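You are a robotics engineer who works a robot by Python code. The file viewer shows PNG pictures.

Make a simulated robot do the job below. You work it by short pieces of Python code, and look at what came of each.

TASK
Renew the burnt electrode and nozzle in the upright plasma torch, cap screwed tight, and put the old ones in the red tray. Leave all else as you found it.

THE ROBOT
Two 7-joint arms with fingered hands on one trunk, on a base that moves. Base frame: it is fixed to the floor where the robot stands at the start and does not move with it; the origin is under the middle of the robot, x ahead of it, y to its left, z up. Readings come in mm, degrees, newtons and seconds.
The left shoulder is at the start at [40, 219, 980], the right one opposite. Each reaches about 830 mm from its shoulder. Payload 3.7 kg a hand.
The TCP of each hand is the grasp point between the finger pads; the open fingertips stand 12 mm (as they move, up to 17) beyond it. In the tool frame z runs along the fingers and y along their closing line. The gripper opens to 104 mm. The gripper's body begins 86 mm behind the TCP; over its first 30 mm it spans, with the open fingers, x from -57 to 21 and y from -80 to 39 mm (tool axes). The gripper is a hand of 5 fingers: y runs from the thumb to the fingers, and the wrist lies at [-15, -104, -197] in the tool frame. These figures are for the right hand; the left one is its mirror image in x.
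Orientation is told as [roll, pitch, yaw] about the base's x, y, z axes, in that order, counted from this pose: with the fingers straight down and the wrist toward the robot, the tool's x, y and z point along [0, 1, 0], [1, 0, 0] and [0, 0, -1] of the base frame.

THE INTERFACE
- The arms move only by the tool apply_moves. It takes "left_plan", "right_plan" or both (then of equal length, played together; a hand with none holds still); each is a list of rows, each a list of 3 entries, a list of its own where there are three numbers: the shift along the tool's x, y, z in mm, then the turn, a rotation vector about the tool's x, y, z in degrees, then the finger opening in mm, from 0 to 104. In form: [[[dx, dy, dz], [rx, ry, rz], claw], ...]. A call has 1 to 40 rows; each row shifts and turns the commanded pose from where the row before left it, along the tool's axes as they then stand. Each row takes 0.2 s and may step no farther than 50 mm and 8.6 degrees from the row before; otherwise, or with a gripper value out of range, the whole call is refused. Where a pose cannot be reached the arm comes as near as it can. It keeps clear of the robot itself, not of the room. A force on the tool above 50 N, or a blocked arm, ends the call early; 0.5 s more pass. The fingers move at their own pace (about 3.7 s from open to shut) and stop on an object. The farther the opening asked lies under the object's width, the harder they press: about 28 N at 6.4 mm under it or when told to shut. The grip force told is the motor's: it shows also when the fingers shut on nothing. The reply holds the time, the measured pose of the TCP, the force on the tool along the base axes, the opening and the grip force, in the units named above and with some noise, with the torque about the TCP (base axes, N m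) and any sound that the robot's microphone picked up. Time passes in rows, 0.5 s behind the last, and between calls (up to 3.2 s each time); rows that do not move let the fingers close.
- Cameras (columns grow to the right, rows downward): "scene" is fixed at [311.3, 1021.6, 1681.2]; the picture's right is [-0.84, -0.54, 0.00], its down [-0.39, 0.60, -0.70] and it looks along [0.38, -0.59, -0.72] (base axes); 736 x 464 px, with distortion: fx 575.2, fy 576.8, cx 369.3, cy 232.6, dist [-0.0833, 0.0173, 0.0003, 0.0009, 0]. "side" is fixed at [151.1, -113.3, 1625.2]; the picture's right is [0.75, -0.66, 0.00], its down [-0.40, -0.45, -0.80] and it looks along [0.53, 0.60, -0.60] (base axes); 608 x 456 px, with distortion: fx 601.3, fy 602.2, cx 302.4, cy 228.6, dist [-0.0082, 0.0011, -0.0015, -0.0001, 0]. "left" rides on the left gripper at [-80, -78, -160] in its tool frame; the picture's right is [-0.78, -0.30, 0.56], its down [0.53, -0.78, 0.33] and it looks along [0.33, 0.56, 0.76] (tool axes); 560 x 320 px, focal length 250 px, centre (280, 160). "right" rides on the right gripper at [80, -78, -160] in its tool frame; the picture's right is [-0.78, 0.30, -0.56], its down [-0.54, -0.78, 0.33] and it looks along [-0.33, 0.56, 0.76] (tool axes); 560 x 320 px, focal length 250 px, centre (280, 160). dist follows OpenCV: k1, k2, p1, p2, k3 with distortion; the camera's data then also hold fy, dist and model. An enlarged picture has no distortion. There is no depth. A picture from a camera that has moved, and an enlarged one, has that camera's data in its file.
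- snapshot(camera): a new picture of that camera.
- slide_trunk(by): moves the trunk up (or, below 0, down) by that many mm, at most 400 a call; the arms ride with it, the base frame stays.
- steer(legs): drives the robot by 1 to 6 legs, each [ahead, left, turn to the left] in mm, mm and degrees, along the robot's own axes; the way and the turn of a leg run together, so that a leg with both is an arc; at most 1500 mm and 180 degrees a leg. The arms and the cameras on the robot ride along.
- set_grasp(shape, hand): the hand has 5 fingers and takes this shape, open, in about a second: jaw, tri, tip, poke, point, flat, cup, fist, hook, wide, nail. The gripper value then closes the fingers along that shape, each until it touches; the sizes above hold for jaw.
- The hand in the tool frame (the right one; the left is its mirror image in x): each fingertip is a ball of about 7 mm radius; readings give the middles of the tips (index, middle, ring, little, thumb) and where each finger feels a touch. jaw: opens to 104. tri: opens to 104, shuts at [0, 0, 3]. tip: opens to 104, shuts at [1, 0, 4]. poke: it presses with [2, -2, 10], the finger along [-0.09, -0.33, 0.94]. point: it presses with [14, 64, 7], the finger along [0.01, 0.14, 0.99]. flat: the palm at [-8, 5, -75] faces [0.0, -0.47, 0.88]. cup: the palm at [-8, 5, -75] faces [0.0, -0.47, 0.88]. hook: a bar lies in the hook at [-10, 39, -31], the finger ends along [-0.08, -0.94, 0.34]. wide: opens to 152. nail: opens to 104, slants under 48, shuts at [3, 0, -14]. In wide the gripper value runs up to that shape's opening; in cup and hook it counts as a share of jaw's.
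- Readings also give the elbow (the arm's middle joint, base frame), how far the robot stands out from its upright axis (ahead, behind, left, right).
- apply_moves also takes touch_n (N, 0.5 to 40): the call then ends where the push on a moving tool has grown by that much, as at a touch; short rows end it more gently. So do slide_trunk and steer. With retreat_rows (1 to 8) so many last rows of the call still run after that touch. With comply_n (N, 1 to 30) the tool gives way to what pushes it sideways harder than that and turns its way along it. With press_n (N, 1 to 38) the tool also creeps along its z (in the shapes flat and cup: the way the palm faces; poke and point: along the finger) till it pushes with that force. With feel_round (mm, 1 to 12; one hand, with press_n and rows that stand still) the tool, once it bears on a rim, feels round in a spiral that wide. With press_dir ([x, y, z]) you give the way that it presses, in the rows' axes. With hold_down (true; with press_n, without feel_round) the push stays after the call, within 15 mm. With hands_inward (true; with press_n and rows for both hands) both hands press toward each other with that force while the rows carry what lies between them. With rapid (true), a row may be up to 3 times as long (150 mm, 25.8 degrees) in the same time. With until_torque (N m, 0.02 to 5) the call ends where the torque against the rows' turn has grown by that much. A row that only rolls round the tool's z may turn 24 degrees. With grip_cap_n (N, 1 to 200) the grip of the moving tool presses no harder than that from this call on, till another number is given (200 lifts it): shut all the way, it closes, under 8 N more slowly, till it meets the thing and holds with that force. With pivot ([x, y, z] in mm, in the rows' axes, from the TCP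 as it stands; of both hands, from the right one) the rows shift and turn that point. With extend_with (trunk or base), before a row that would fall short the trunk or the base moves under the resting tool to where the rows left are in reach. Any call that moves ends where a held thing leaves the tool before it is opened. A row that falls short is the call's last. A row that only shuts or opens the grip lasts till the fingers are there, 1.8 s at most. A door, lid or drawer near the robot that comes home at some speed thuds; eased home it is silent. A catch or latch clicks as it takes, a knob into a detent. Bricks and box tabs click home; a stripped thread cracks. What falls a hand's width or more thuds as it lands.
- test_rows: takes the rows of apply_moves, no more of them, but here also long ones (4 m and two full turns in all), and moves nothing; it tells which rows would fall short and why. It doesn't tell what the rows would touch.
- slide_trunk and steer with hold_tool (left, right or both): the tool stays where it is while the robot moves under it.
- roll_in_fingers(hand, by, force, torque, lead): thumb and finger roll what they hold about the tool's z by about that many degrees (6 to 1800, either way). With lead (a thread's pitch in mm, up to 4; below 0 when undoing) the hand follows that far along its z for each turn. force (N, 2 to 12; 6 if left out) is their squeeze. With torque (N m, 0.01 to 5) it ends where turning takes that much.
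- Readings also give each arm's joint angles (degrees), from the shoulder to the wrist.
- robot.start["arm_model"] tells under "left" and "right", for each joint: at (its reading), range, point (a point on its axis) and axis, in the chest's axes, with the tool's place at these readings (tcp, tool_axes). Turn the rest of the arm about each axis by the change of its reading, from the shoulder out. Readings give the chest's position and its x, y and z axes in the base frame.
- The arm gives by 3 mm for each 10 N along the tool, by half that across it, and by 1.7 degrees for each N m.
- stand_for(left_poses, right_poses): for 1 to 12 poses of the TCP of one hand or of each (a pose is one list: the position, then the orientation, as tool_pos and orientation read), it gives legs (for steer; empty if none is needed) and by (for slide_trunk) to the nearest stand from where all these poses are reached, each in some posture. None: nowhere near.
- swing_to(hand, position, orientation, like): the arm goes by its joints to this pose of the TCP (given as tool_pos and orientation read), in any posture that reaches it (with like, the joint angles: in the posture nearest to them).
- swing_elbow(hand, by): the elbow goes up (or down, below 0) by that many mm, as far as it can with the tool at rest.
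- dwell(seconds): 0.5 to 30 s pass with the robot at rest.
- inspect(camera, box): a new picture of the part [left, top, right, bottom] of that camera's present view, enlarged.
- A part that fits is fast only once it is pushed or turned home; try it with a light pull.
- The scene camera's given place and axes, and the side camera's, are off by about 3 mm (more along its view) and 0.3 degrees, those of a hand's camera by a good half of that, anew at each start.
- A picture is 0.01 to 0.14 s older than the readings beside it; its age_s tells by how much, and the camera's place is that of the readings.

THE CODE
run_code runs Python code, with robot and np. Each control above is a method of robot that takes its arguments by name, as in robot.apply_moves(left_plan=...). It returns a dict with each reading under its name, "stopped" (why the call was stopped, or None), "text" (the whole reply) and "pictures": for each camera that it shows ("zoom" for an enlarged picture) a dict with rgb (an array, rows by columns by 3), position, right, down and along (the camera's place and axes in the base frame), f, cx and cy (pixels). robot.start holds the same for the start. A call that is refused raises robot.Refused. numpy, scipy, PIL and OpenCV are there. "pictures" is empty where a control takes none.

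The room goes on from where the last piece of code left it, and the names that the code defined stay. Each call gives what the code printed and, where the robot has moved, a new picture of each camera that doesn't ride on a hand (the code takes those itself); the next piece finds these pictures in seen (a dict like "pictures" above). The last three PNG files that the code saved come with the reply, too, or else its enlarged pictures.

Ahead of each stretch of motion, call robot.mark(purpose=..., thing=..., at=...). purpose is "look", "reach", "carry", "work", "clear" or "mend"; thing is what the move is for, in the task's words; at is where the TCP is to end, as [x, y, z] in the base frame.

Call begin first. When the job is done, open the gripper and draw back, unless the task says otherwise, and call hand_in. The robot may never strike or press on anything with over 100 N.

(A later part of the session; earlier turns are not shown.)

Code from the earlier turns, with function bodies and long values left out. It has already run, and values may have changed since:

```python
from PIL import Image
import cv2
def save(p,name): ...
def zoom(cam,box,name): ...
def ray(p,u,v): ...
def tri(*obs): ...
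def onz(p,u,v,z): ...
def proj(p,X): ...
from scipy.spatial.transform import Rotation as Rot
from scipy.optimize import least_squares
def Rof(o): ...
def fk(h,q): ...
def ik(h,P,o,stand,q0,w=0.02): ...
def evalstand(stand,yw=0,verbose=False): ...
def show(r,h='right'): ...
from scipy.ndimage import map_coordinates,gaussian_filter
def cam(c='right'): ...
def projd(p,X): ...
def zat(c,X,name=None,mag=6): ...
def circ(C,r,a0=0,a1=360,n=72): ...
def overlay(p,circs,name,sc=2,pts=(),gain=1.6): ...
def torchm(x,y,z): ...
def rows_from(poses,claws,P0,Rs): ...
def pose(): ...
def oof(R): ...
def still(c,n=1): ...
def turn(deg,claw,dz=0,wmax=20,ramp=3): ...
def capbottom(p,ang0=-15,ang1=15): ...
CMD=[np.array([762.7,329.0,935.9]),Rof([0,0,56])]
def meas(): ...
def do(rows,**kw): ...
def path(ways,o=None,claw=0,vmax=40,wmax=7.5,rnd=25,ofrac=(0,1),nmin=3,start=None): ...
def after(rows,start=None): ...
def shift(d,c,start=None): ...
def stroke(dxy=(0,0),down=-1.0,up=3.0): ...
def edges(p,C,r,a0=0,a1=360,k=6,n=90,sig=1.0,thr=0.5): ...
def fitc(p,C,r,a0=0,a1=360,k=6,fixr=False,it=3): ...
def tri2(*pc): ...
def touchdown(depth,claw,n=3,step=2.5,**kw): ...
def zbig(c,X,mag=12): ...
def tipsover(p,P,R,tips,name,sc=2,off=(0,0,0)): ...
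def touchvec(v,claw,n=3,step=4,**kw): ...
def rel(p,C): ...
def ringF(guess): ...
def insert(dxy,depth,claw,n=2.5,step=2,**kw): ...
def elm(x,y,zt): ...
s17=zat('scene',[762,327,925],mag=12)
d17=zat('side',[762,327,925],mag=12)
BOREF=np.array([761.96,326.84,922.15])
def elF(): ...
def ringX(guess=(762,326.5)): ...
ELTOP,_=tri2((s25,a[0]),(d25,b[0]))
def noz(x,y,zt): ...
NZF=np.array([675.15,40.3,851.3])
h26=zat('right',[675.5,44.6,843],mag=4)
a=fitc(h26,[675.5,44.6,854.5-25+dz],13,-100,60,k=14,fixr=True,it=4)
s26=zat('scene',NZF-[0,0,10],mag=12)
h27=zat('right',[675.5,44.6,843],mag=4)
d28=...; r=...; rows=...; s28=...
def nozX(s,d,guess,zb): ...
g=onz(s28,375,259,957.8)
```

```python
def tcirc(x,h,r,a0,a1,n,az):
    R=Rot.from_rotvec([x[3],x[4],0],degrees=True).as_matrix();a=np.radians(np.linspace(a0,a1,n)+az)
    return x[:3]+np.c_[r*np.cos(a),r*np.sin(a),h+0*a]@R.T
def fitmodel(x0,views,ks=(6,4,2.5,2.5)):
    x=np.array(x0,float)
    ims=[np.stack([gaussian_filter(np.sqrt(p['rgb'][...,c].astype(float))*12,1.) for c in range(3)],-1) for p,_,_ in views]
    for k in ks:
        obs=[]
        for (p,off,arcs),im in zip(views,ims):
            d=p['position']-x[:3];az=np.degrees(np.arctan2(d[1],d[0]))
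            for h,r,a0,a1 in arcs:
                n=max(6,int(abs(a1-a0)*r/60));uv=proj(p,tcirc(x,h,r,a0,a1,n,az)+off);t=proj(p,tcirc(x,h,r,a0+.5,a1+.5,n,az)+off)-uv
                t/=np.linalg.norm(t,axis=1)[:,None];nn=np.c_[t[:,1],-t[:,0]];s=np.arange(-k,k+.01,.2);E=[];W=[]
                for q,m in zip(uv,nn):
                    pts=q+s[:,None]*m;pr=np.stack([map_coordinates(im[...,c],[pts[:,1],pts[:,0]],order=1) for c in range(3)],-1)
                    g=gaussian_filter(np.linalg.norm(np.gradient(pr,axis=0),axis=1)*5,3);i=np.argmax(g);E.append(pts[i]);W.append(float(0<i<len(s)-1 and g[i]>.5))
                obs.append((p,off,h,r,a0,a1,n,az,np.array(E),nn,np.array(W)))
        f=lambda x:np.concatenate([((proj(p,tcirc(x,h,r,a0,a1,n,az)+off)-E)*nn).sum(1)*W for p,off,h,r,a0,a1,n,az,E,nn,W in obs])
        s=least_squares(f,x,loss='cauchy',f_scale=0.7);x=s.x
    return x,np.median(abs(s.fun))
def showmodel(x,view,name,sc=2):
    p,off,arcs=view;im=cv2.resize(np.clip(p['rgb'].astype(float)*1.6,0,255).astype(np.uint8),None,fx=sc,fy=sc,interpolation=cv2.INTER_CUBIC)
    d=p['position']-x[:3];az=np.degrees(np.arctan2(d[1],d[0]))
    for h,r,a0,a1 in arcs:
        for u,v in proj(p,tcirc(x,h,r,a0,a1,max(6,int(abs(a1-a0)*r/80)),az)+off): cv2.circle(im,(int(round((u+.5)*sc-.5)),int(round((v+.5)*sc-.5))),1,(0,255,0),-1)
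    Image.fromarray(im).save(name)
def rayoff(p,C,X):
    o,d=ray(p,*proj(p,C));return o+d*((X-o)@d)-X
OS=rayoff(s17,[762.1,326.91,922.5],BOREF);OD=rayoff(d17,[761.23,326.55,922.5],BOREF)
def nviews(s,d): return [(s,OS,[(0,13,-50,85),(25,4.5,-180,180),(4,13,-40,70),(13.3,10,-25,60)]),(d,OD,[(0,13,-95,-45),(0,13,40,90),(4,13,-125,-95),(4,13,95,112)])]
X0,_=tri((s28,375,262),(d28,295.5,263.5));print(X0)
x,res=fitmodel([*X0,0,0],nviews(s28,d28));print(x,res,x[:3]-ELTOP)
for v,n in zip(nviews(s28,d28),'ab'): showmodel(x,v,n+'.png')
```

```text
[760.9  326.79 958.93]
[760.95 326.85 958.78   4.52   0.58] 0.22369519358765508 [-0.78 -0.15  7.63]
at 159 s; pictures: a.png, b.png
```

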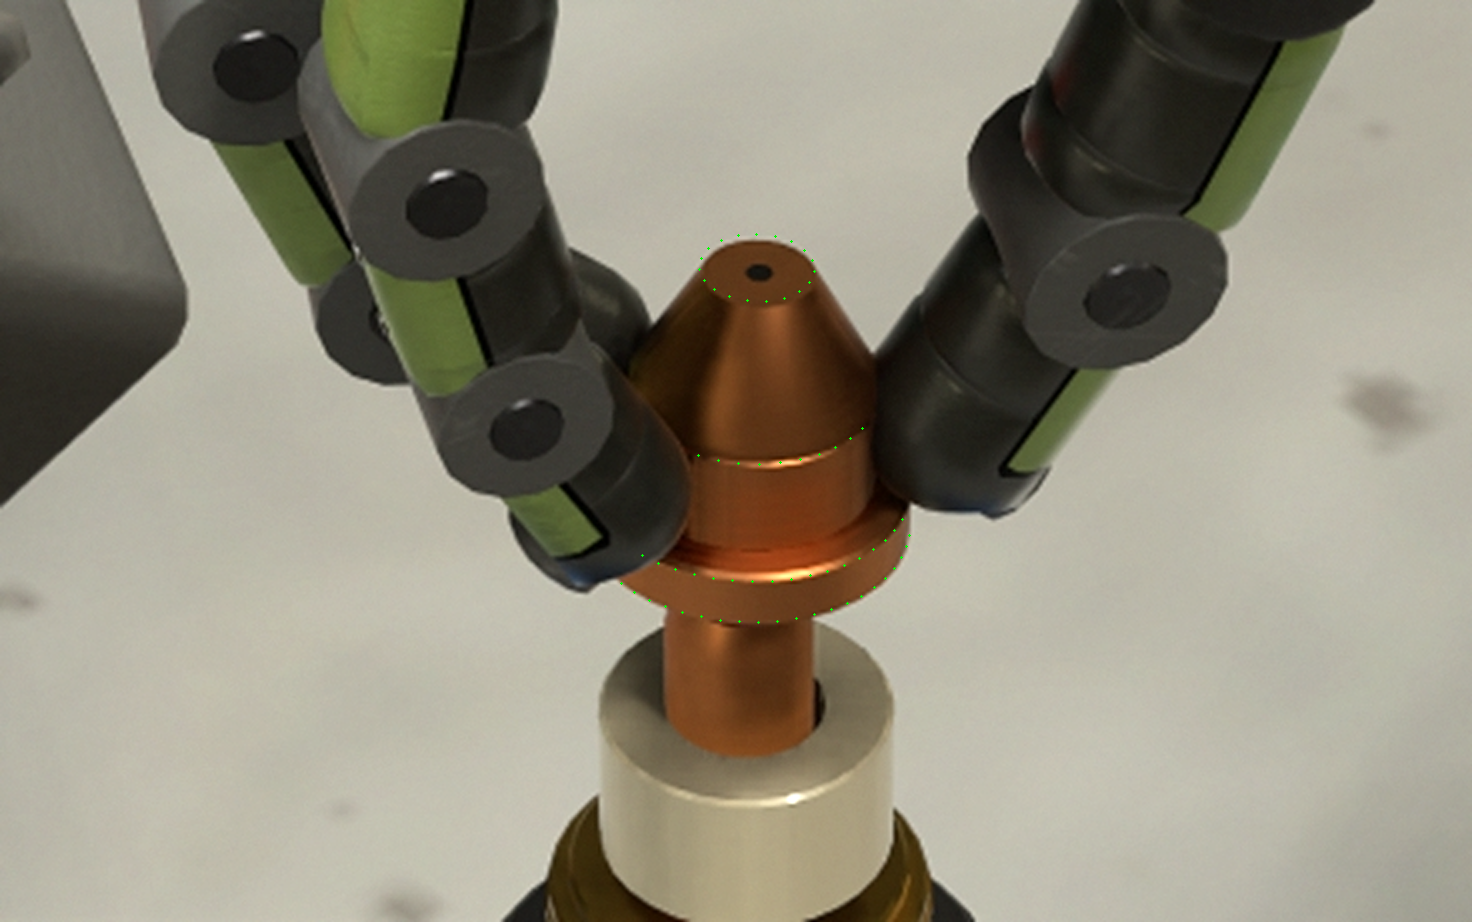

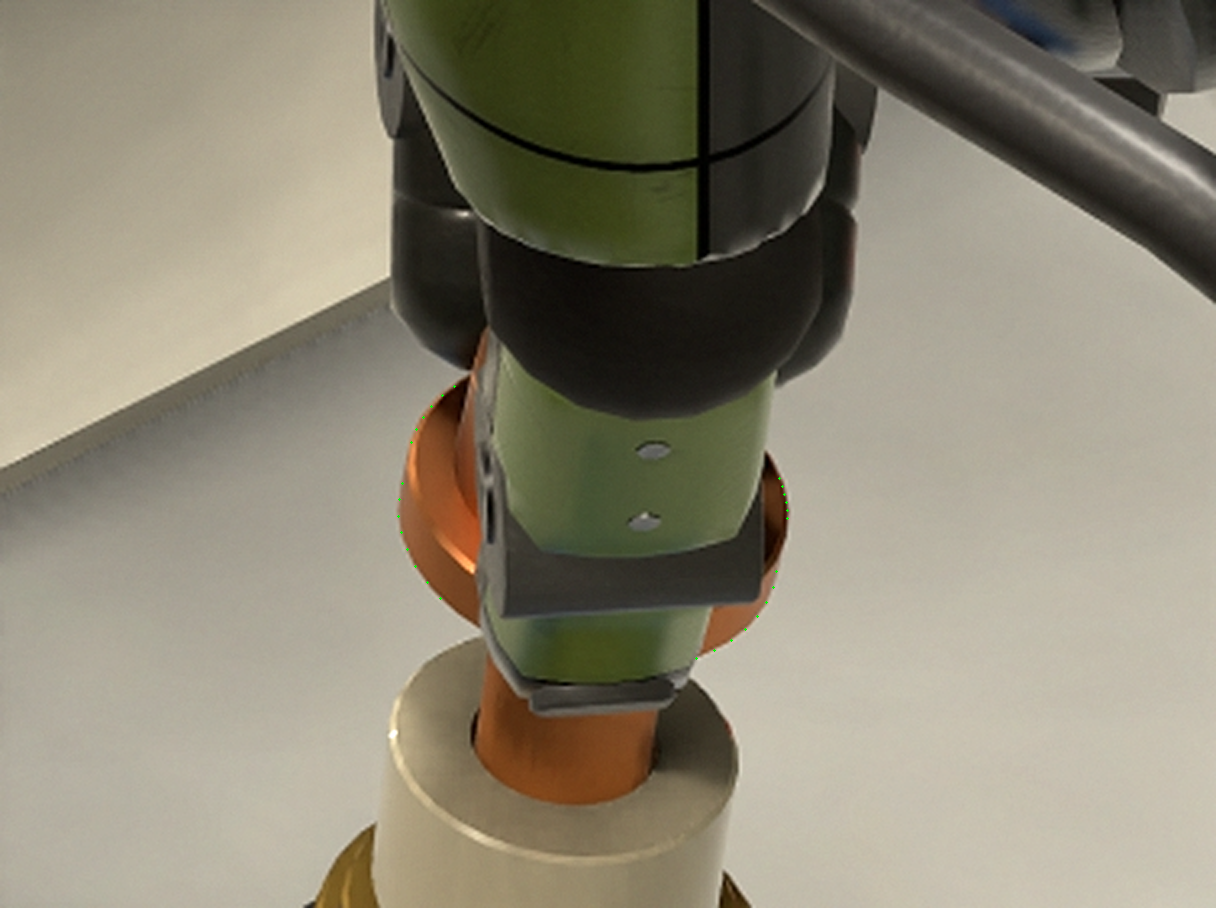

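```python
Q=Rot.from_rotvec([-4.0,-0.5,0],degrees=True).as_matrix();piv=CMD[0]+[0.5,0.5,-13]
Pn=piv+Q@(CMD[0]-piv)+[1.3,0.3,0];Rn=Q@CMD[1]
rows=path([Pn],oof(Rn),claw=6,nmin=2)
r=do(rows)
s29=zat('scene',[762,327,965],mag=12);d29=zat('side',[762,327,965],mag=12)
best=None
for dx in (-1.5,0,1.5):
    for dy in (-1.5,0,1.5):
        x,res=fitmodel([762+dx,327+dy,meas()[0][2]-16.1,0.5,0],nviews(s29,d29),ks=(9,6,4,2.5))
        if best is None or (res<best[1] and res>0.02): best=(x,res)
x=best[0];print(best,x[:3]-ELTOP)
for v,n in zip(nviews(s29,d29),'ab'): showmodel(x,v,n+'.png')
```

```text
time: 160.9 | tool_pos: [760.6, 332.0, 975.1] | orientation: [-3.0, -3.9, 39.9] | wrist_force: [0.1, 0.6, 0.3] | torque: [0.02, 0.02, 0.0] | finger_gap: 15.5 | grip_force: 5.2 | fingertips: [[7.8, 12.8, 4.3], [-9.6, 14.0, 3.5], [-25.5, -4.9, -64.1], [-36.8, -5.7, -68.4], [0.4, -16.1, 2.2]] | touch: [[5.8, 8.8, 3.5], [-5.0, 11.1, 9.6], -, -, [0.2, -9.8, 3.9]] | joint angles: [117.5, 31.4, -87.7, 106.7, -90.4, 68.2, -139.7] | right joints allow a turn about the tool's z of: [150.0, -20.0]
   pose [762.12 332.13 976.45] [-2.96 -3.86 40.  ] stopped None
   cmd [762.29 332.61 977.  ] [-3.39 -3.8  40.29] meas-cmd [-0.93 -0.55 -1.22]
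(array([761.94, 327.9 , 960.07,   0.45,  -0.07]), np.float64(0.18944725616034036)) [0.2  0.9  8.91]
at 161 s; pictures: scene, side, a.png, b.png
```

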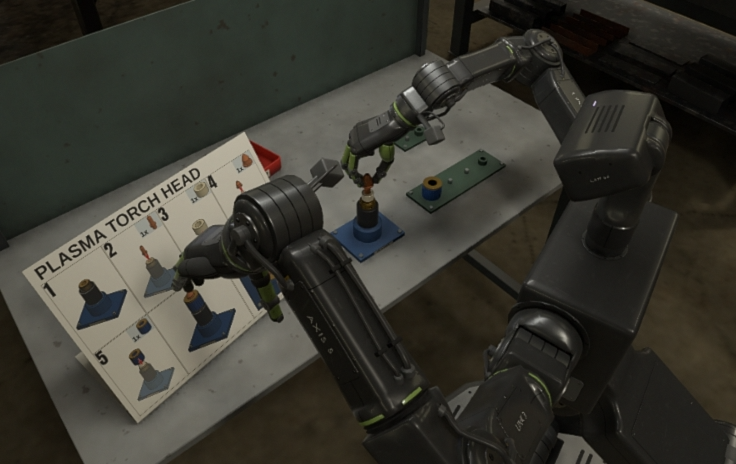

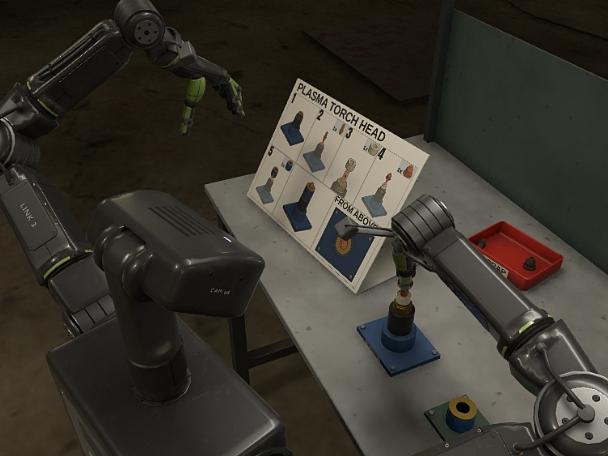

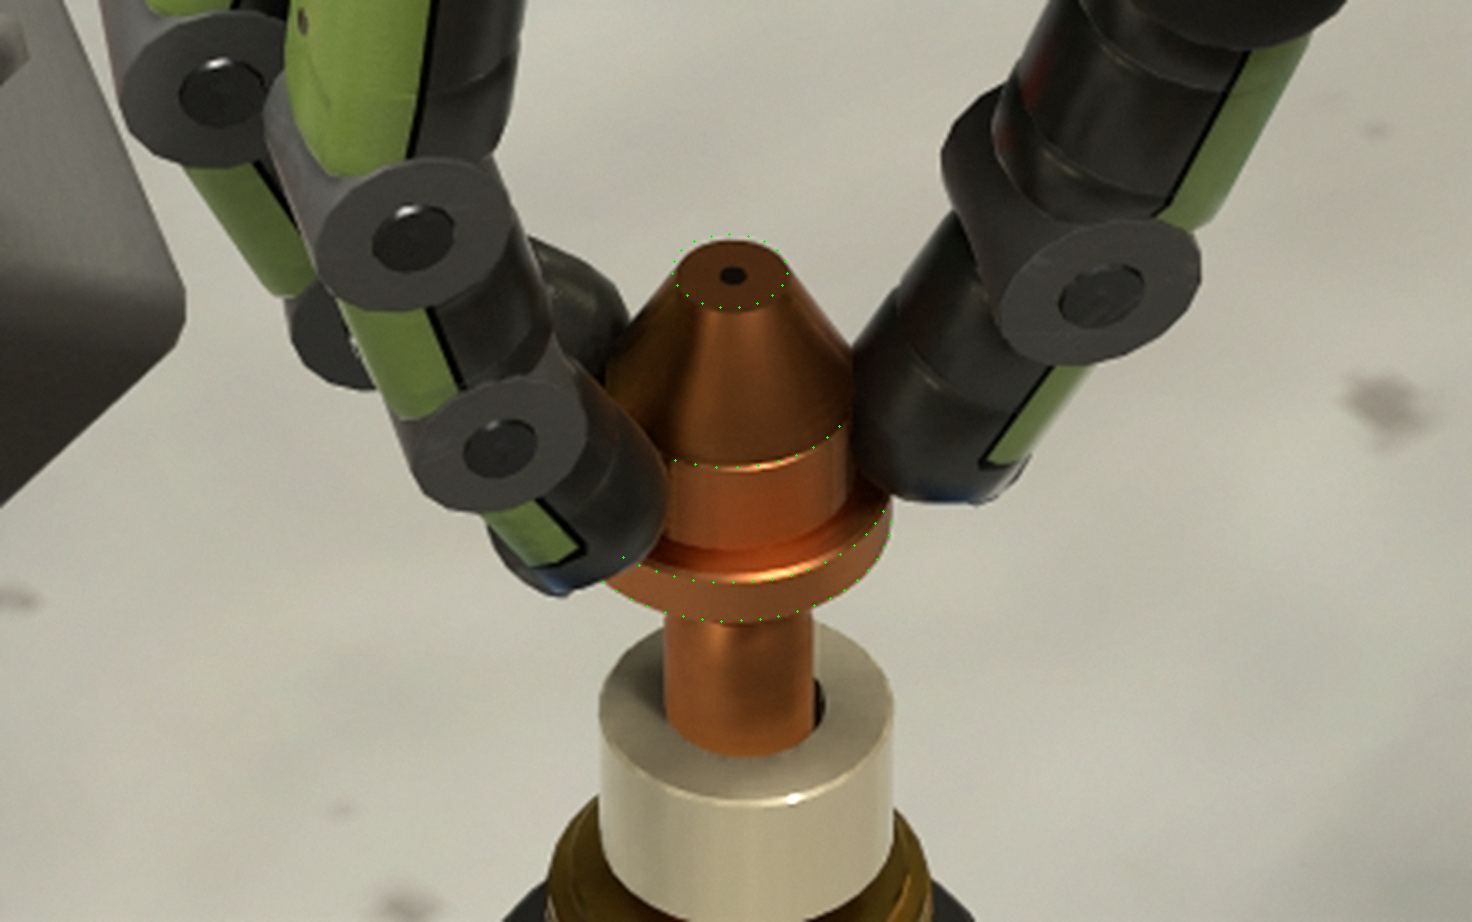

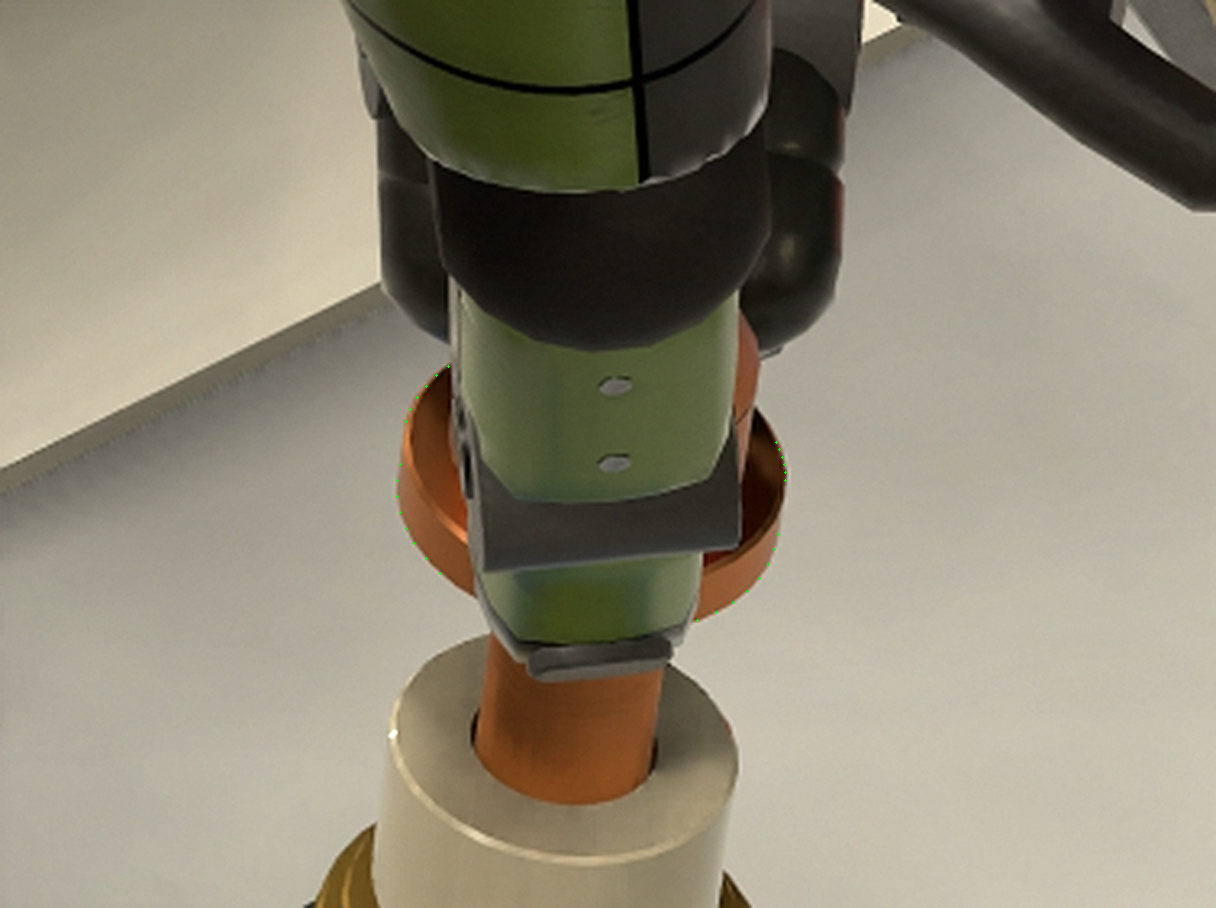

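```python
r=insert([-0.2,-0.5],26,6,n=2.2,step=2.2)
s29=zat('scene',[762,327,945],mag=12);d29=zat('side',[762,327,945],mag=12)
best=None
for dx in (-1,0,1):
    for dy in (-1,0,1):
        x,res=fitmodel([762+dx,327+dy,meas()[0][2]-15.9,0.5,0],nviews(s29,d29),ks=(9,6,4,2.5))
        if best is None or (res<best[1] and res>0.02): best=(x,res)
x=best[0];print(best,x[:3]-BOREF)
for v,n in zip(nviews(s29,d29),'ab'): showmodel(x,v,n+'.png')
```

```text
time: 163.9 | tool_pos: [761.1, 329.9, 955.7] | orientation: [-3.0, -3.9, 39.9] | wrist_force: [1.1, 0.4, 0.4] | torque: [0.02, -0.02, 0.02] | finger_gap: 14.5 | grip_force: 7.2 | fingertips: [[9.5, 12.8, 4.2], [-8.7, 14.8, 3.9], [-25.1, -4.1, -65.1], [-36.8, -4.4, -69.6], [-0.4, -15.0, 3.5]] | touch: [[5.2, 8.6, 2.3], [-5.2, 12.3, 9.6], -, -, [-1.6, -10.2, 3.6]] | joint angles: [115.6, 32.2, -88.8, 109.0, -93.2, 66.7, -138.0] | right joints allow a turn about the tool's z of: [160.0, -20.0] | stopped in row 13 (right hand): the force on the tool changed by as much as was asked; the commanded pose now lies on the row's line, as far along as the tool got
   pose [761.83 330.31 953.97] [-2.91 -3.86 40.03] stopped stopped in row 13 (right hand): the force on the tool changed by as much as was asked; the commanded pose now lies on the row's line, as far along as the tool got
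   cmd [761.46 330.1  954.83] [-2.95 -3.88 39.97] meas-cmd [0. 0. 0.]
(array([762.3 , 326.75, 939.62,   0.32,   0.8 ]), np.float64(0.2123299821953638)) [ 0.34 -0.09 17.47]
at 164 s; pictures: scene, side, a.png, b.png
```

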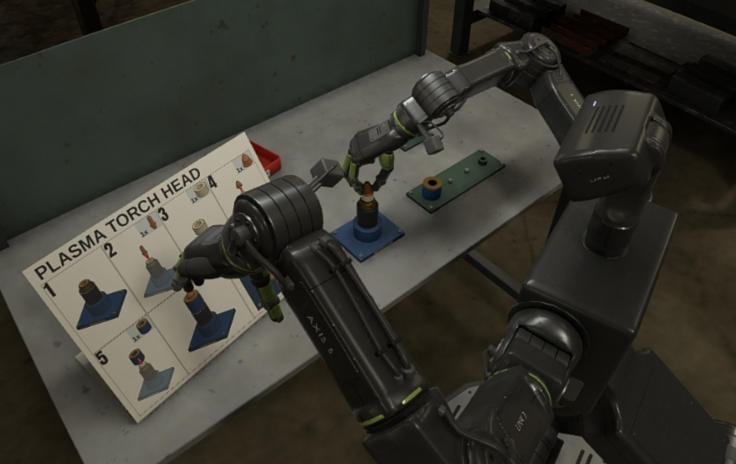

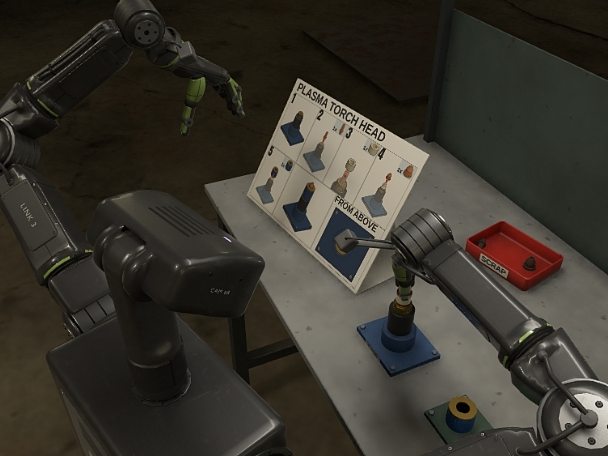

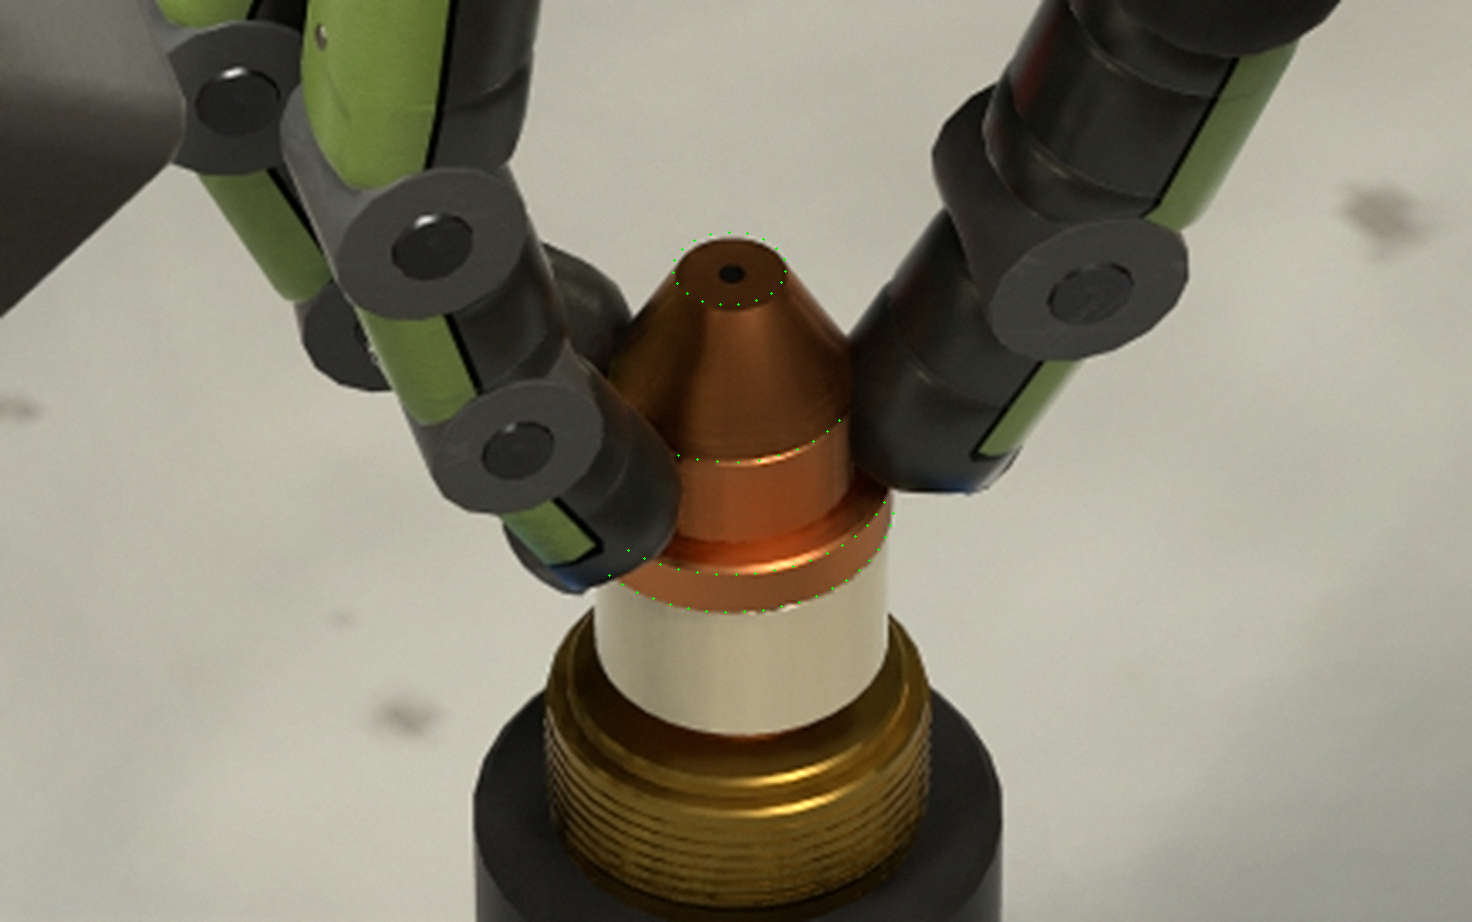

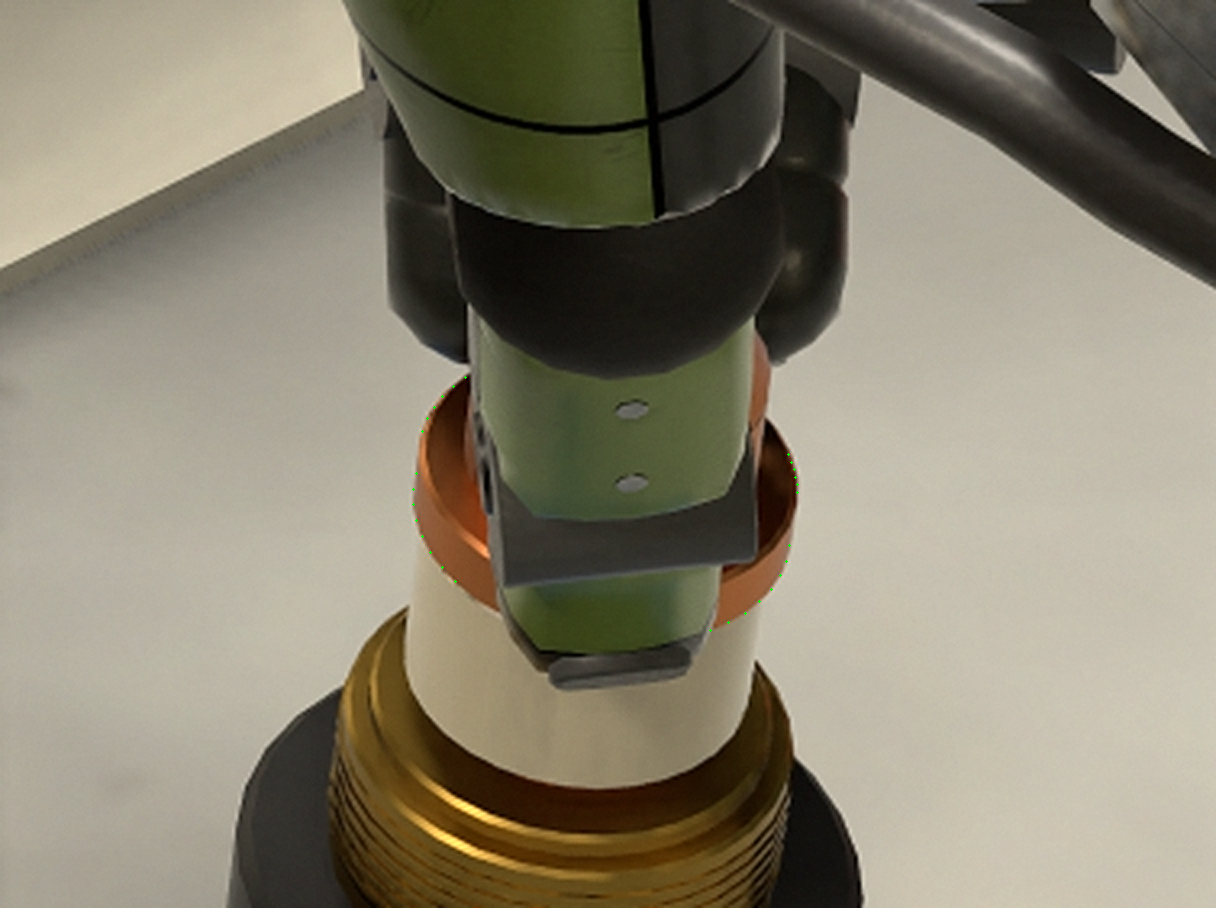

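```python
robot.mark(purpose='clear',thing='new nozzle',at=[762,331,1000])
r=do(still(32))
robot.mark(purpose='reach',thing='cap of the plasma torch',at=[708,155,849])
rows=shift([0,0,5],54)+shift([0,0,12],54)
rows+=path([[CMD[0][0],CMD[0][1],1008],[709.6,156.2,945],[709.6,156.2,848.5]],[0,0,15],claw=54,rnd=[17,45],ofrac=(0.08,0.8),start=after(rows))
r=do(rows)
s30=zat('scene',[762,327,940],'c.png',mag=12);d30=zat('side',[762,327,940],mag=12)
a=fitc(s30,[762,326.8,964.4],4.5,k=7);b=fitc(d30,[761.5,326.8,964.4],4.5,k=7);NT,_=tri2((s30,a[0]),(d30,b[0]));print('nozzle tip',NT,_)
h31=zat('right',[708,155,858],mag=3);dz=pose()[0][2]-meas()[0][2]
a=fitc(h31,[708,155,864+dz],10.35,k=14,fixr=True,it=4);print(a,rel(h31,a[0]));overlay(h31,[a[:2],(a[0],21)],'b.png',gain=2)
s31=zat('scene',[708,150,855],'a.png',mag=8)
```

```text
time: 165.2 | tool_pos: [761.1, 330.0, 955.5] | orientation: [-3.0, -3.9, 39.9] | wrist_force: [0.4, 0.0, -0.2] | mean force: [0.16, 0.06, 0.23] | torque: [0.03, 0.0, -0.01] | finger_gap: 32.5 | grip_force: 0.1 | fingertips: [[8.9, 22.8, 3.8], [-9.5, 22.6, 3.7], [-25.7, -5.6, -57.7], [-36.0, -8.8, -63.3], [-0.6, -24.1, 2.9]] | joint angles: [115.6, 32.2, -88.8, 109.0, -93.2, 66.7, -138.0] | right joints allow a turn about the tool's z of: [160.0, -20.0]
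   pose [761.9  330.32 953.84] [-2.9  -3.85 40.04] stopped None
   cmd [762.09 332.11 954.83] [-3.39 -3.8  40.29] meas-cmd [-0.59 -1.95 -0.16]
time: 168.6 | tool_pos: [708.7, 157.2, 847.7] | orientation: [0.0, 0.3, 15.0] | wrist_force: [0.7, -0.3, -0.6] | torque: [-0.03, 0.02, -0.03] | finger_gap: 53.3 | grip_force: 0.0 | fingertips: [[9.3, 34.2, 4.2], [-8.9, 34.7, 3.3], [-25.0, -7.0, -56.1], [-36.7, -8.4, -61.8], [-0.9, -34.7, 2.8]] | joint angles: [110.0, 63.9, -97.4, 134.7, -107.6, 71.3, -119.8] | right joints allow a turn about the tool's z of: [320.0, -30.0]
   pose [709.29 155.94 847.78] [ 0.05  0.26 14.99] stopped None
   cmd [709.6 156.2 848.5] [-0.  0. 15.] meas-cmd [-0.6   0.37 -0.76]
nozzle tip [762.7  326.89 964.18] [0.25, 0.25]
(array([709.15, 155.2 , 864.04]), 10.35, 0.0382328914677581) [ -0.66  -0.41 -16.26]
at 169 s; pictures: scene, side, c.png, b.png, a.png
```

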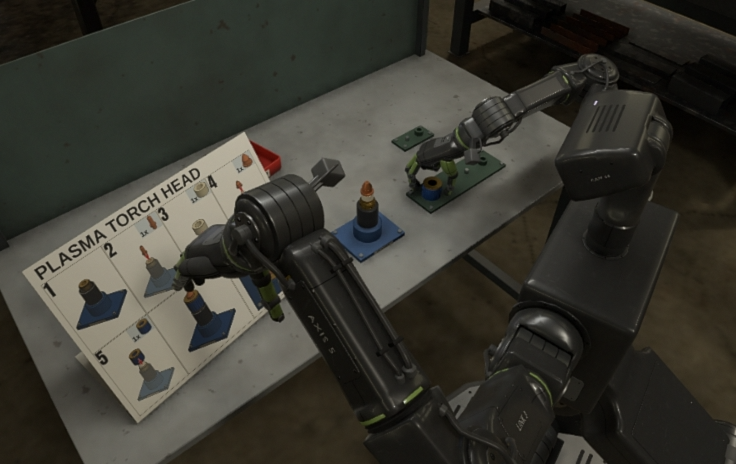

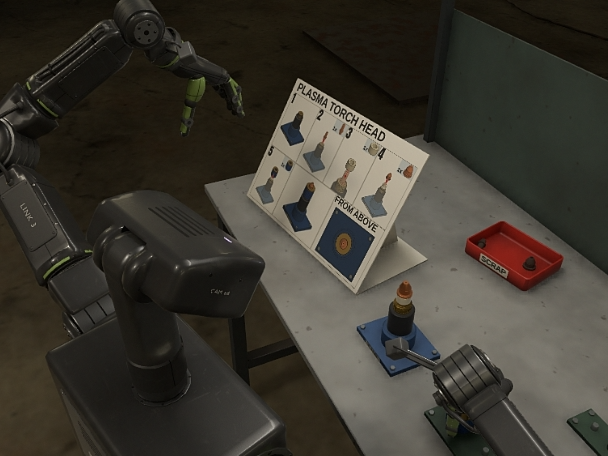

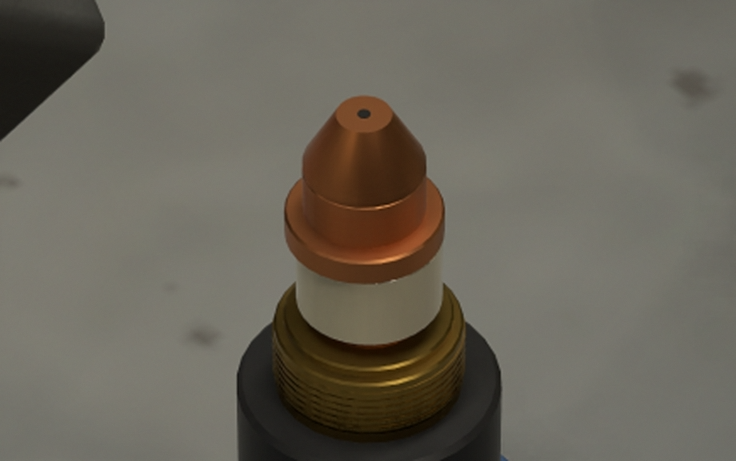

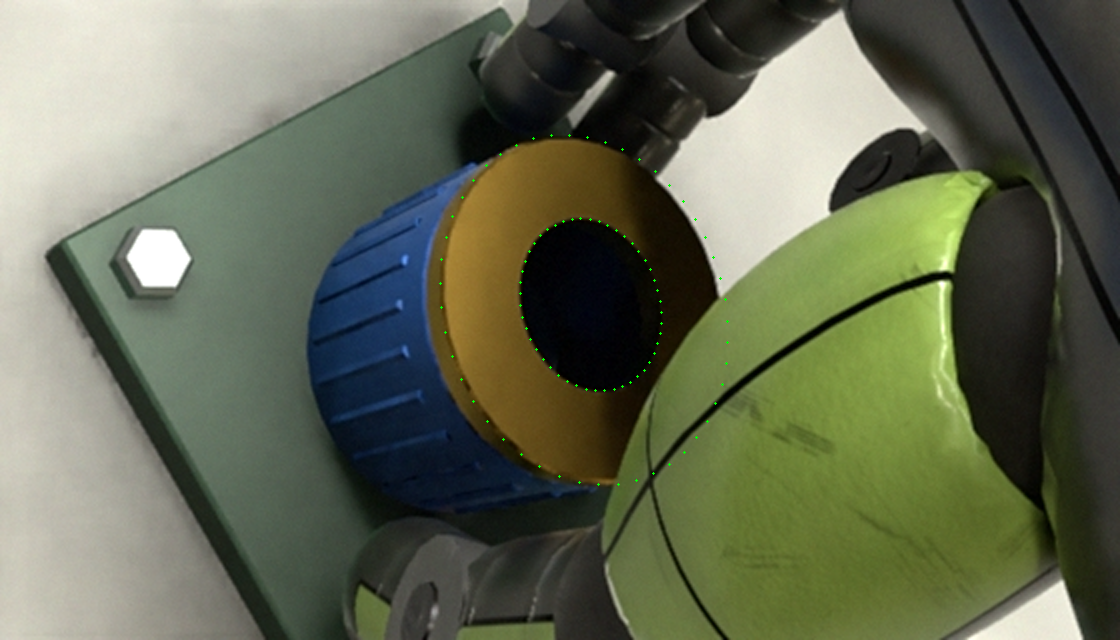

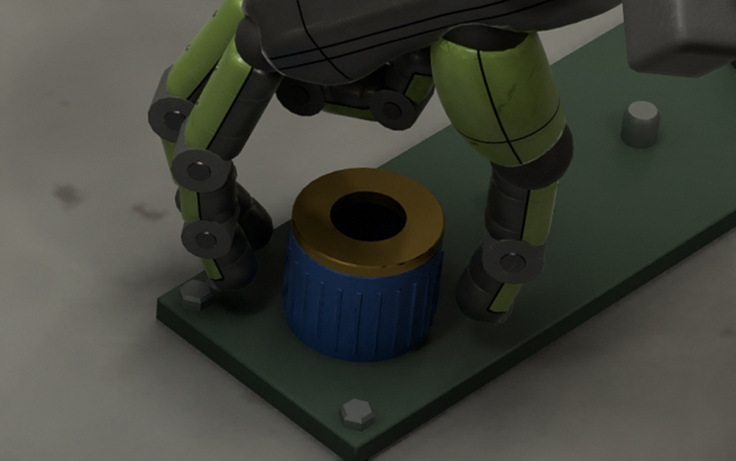

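```python
r=do(still(23),grip_cap_n=200)
robot.mark(purpose='carry',thing='cap of the plasma torch',at=[763,331,940])
rows=[]
for d in (3,6,10): rows+=shift([0,0,d],23)
rows+=path([[709.6,156.2,965],[763.5,332.2,1028],[763.5,332.2,980]],[0,0,56],claw=23,ofrac=(0.15,0.92),rnd=[40,22],start=after(rows))
t=robot.test_rows(right_plan=rows)['text'];print(t[:100])
if t.startswith('every'): r=do(rows)
def cviews(s,d): return [(s,OS,[(0,21,-15,75),(34,10.35,-180,180),(34,20.3,100,220)]),(d,OD,[(0,21,-90,-10),(34,20.3,-150,-100)])]
def capX(zb=None,hole=True):
    zb=zb or meas()[0][2]-20.9
    s=zat('scene',[762,327,zb+12],mag=8);d=zat('side',[762,327,zb+12],mag=8);best=None
    V=cviews(s,d)
    if not hole: V[0][2][1]=(34,10.35,-70,70)
    for dx in (-1.5,0,1.5):
        for dy in (-1.5,0,1.5):
            x,res=fitmodel([762+dx,327+dy,zb,0,0],V,ks=(7,5,3,2.5))
            if best is None or (res<best[1] and res>0.02): best=(x,res)
    x=best[0];print('cap',best,x[:2]-BOREF[:2],'cb',capbottom(s))
    for v,n in zip(V,'ab'): showmodel(x,v,n+'.png')
    return x
x=capX()
```

```text
time: 169.9 | tool_pos: [708.8, 157.1, 847.6] | orientation: [0.0, 0.3, 15.0] | wrist_force: [0.4, -0.3, -0.3] | mean force: [0.17, 0.12, 0.0] | torque: [0.01, -0.02, 0.02] | finger_gap: 31.3 | grip_force: 27.7 | fingertips: [[9.2, 22.6, 4.0], [-8.6, 24.3, 4.5], [-23.6, -6.9, -60.9], [-36.3, -6.9, -67.2], [-0.2, -24.3, 3.3]] | touch: [[7.5, 18.5, 4.8], [-7.9, 20.1, 4.4], -, -, [0.0, -19.6, 2.7]] | joint angles: [109.9, 64.0, -97.4, 134.7, -107.6, 71.3, -119.8] | right joints allow a turn about the tool's z of: [320.0, -30.0]
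   pose [709.35 155.84 847.65] [ 0.07  0.26 14.96] stopped None
   cmd [709.6 156.2 848.5] [-0.  0. 15.] meas-cmd [-0.52  0.27 -0.87]
every row is in reach
right fingertips at the last pose, as now bent (base frame): [[769.0, 354.0, 9
time: 173.8 | tool_pos: [764.3, 330.7, 981.5] | orientation: [0.1, 0.1, 55.6] | wrist_force: [-0.9, 0.0, -0.9] | torque: [0.01, 0.03, -0.05] | finger_gap: 30.5 | grip_force: 28.1 | fingertips: [[9.2, 22.6, 4.0], [-9.1, 25.3, 3.9], [-25.0, -4.8, -65.1], [-37.3, -4.6, -70.0], [-0.9, -24.2, 3.3]] | touch: [[6.7, 19.0, 4.1], [-8.5, 21.6, 3.8], -, -, [-1.6, -20.1, 3.5]] | joint angles: [112.7, 30.7, -82.9, 97.0, -77.0, 69.6, -164.7] | right joints allow a turn about the tool's z of: [150.0, 0.0]
   pose [765.59 331.36 981.99] [ 0.16  0.14 55.58] stopped None
   cmd [763.5 332.2 980. ] [ 0.  0. 56.] meas-cmd [ 1.45 -1.17  1.74]
cap (array([762.48, 325.05, 962.58,  -1.8 ,  -5.81]), np.float64(0.0)) [ 0.52 -1.79] cb 905.0
at 174 s; pictures: scene, side, a.png, b.png
```

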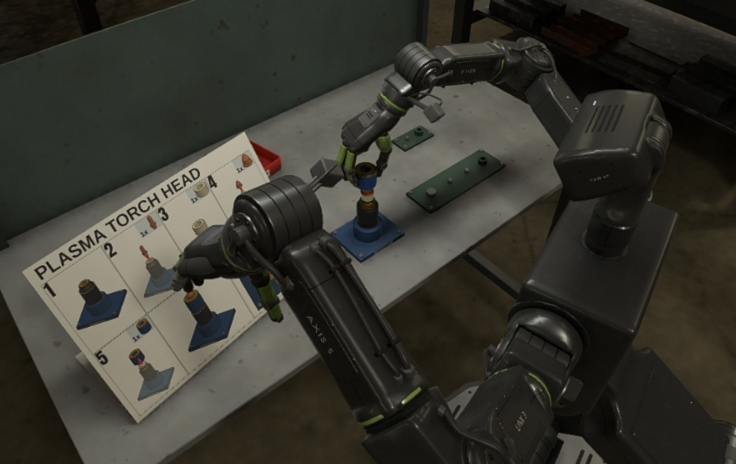

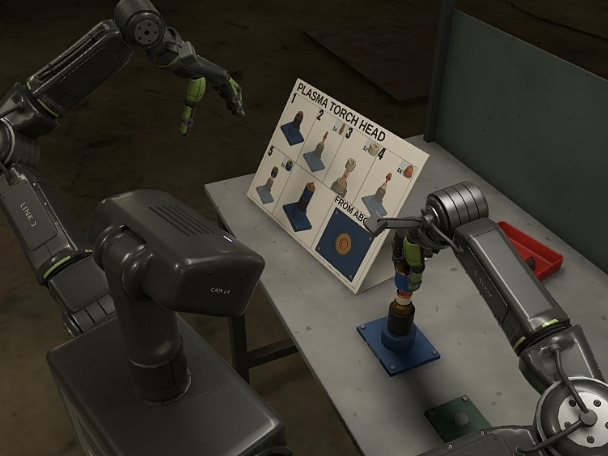

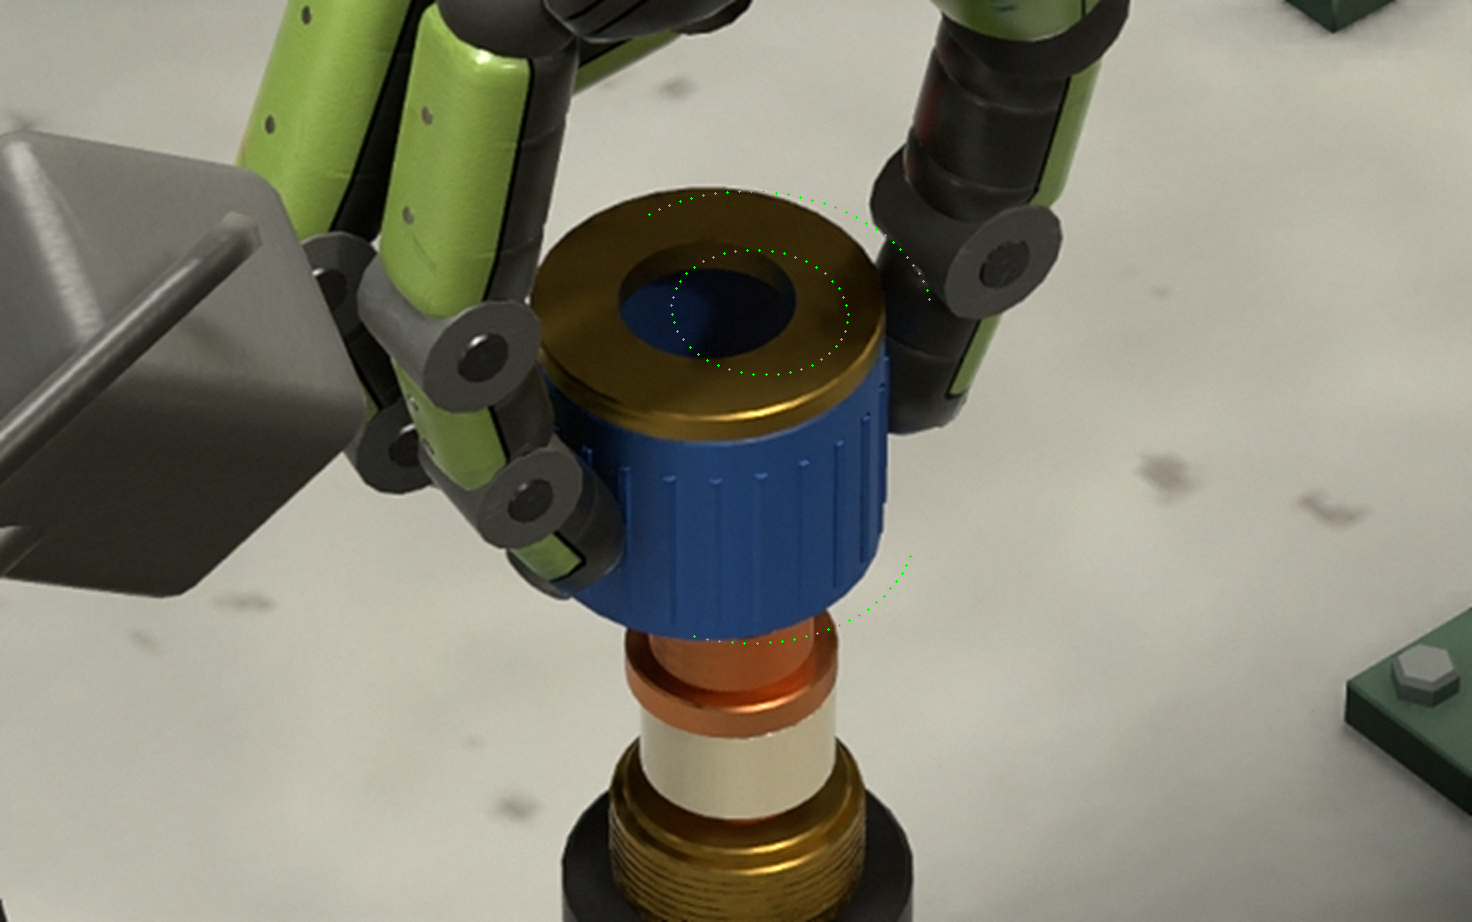

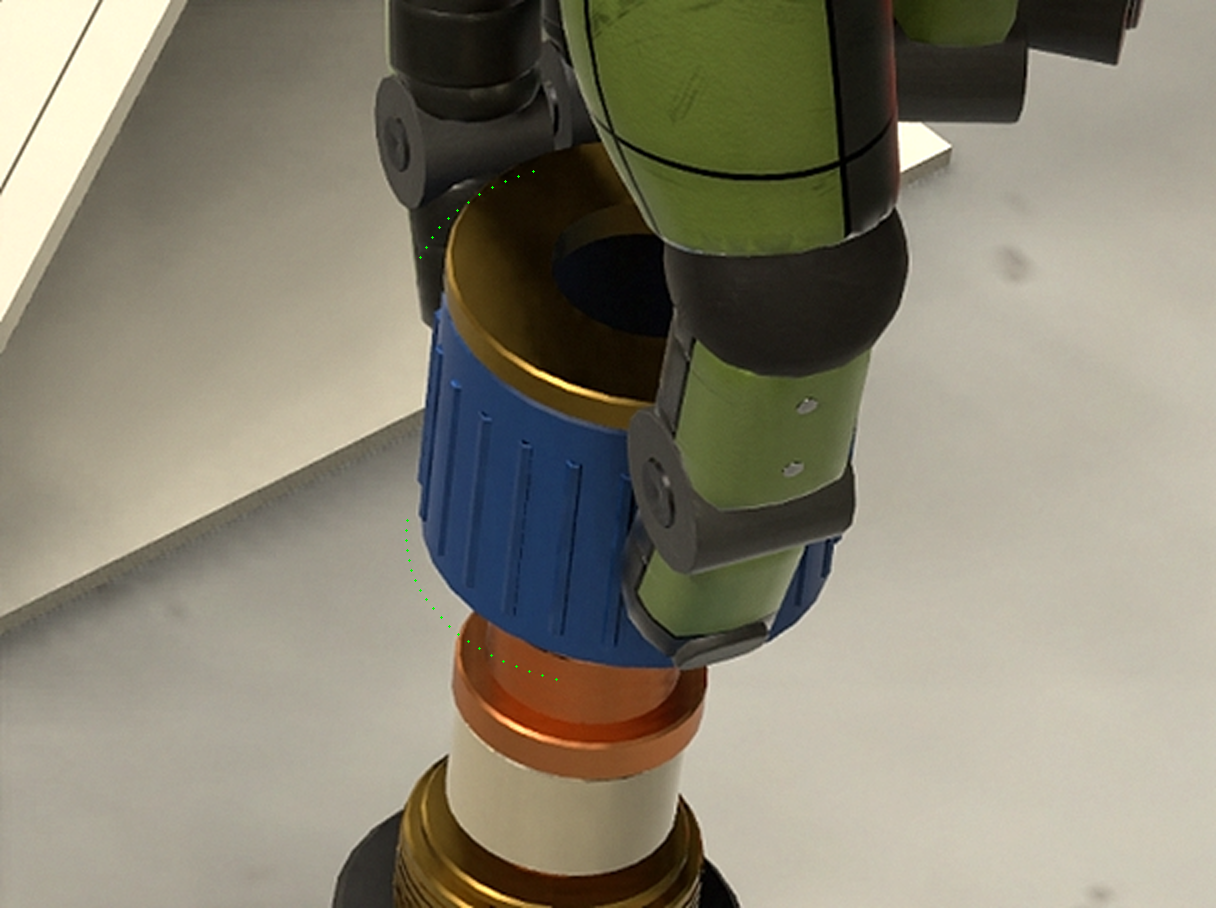

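```python
def capX(zb=None,hole=True):
    M=meas()[0];zb=zb or M[2]-20.7
    s=zat('scene',[762,327,zb+12],mag=8);d=zat('side',[762,327,zb+12],mag=8);c=[]
    V=cviews(s,d)
    if not hole: V[0][2][1]=(34,10.35,-70,70)
    for dx in (-1,0,1):
        for dy in (-1,0,1):
            x,res=fitmodel([M[0]+0.2+dx,M[1]-3.3+dy,zb,0,0],V,ks=(7,5,3,2.5))
            if res>0.04: c.append((res,x))
    xs=np.array([x for _,x in c]);x=np.median(xs,0);print('cap',x,'spread',xs.std(0),len(c),'offset',x[:2]-BOREF[:2],'cb',capbottom(s))
    for v,n in zip(V,'ab'): showmodel(x,v,n+'.png')
    return x
x=capX()
```

```text
cap [766.01 326.33 961.84  -1.26  -0.4 ] spread [0.   0.   0.   0.01 0.01] 8 offset [ 4.05 -0.51] cb 905.0
at 174 s; pictures: a.png, b.png
```

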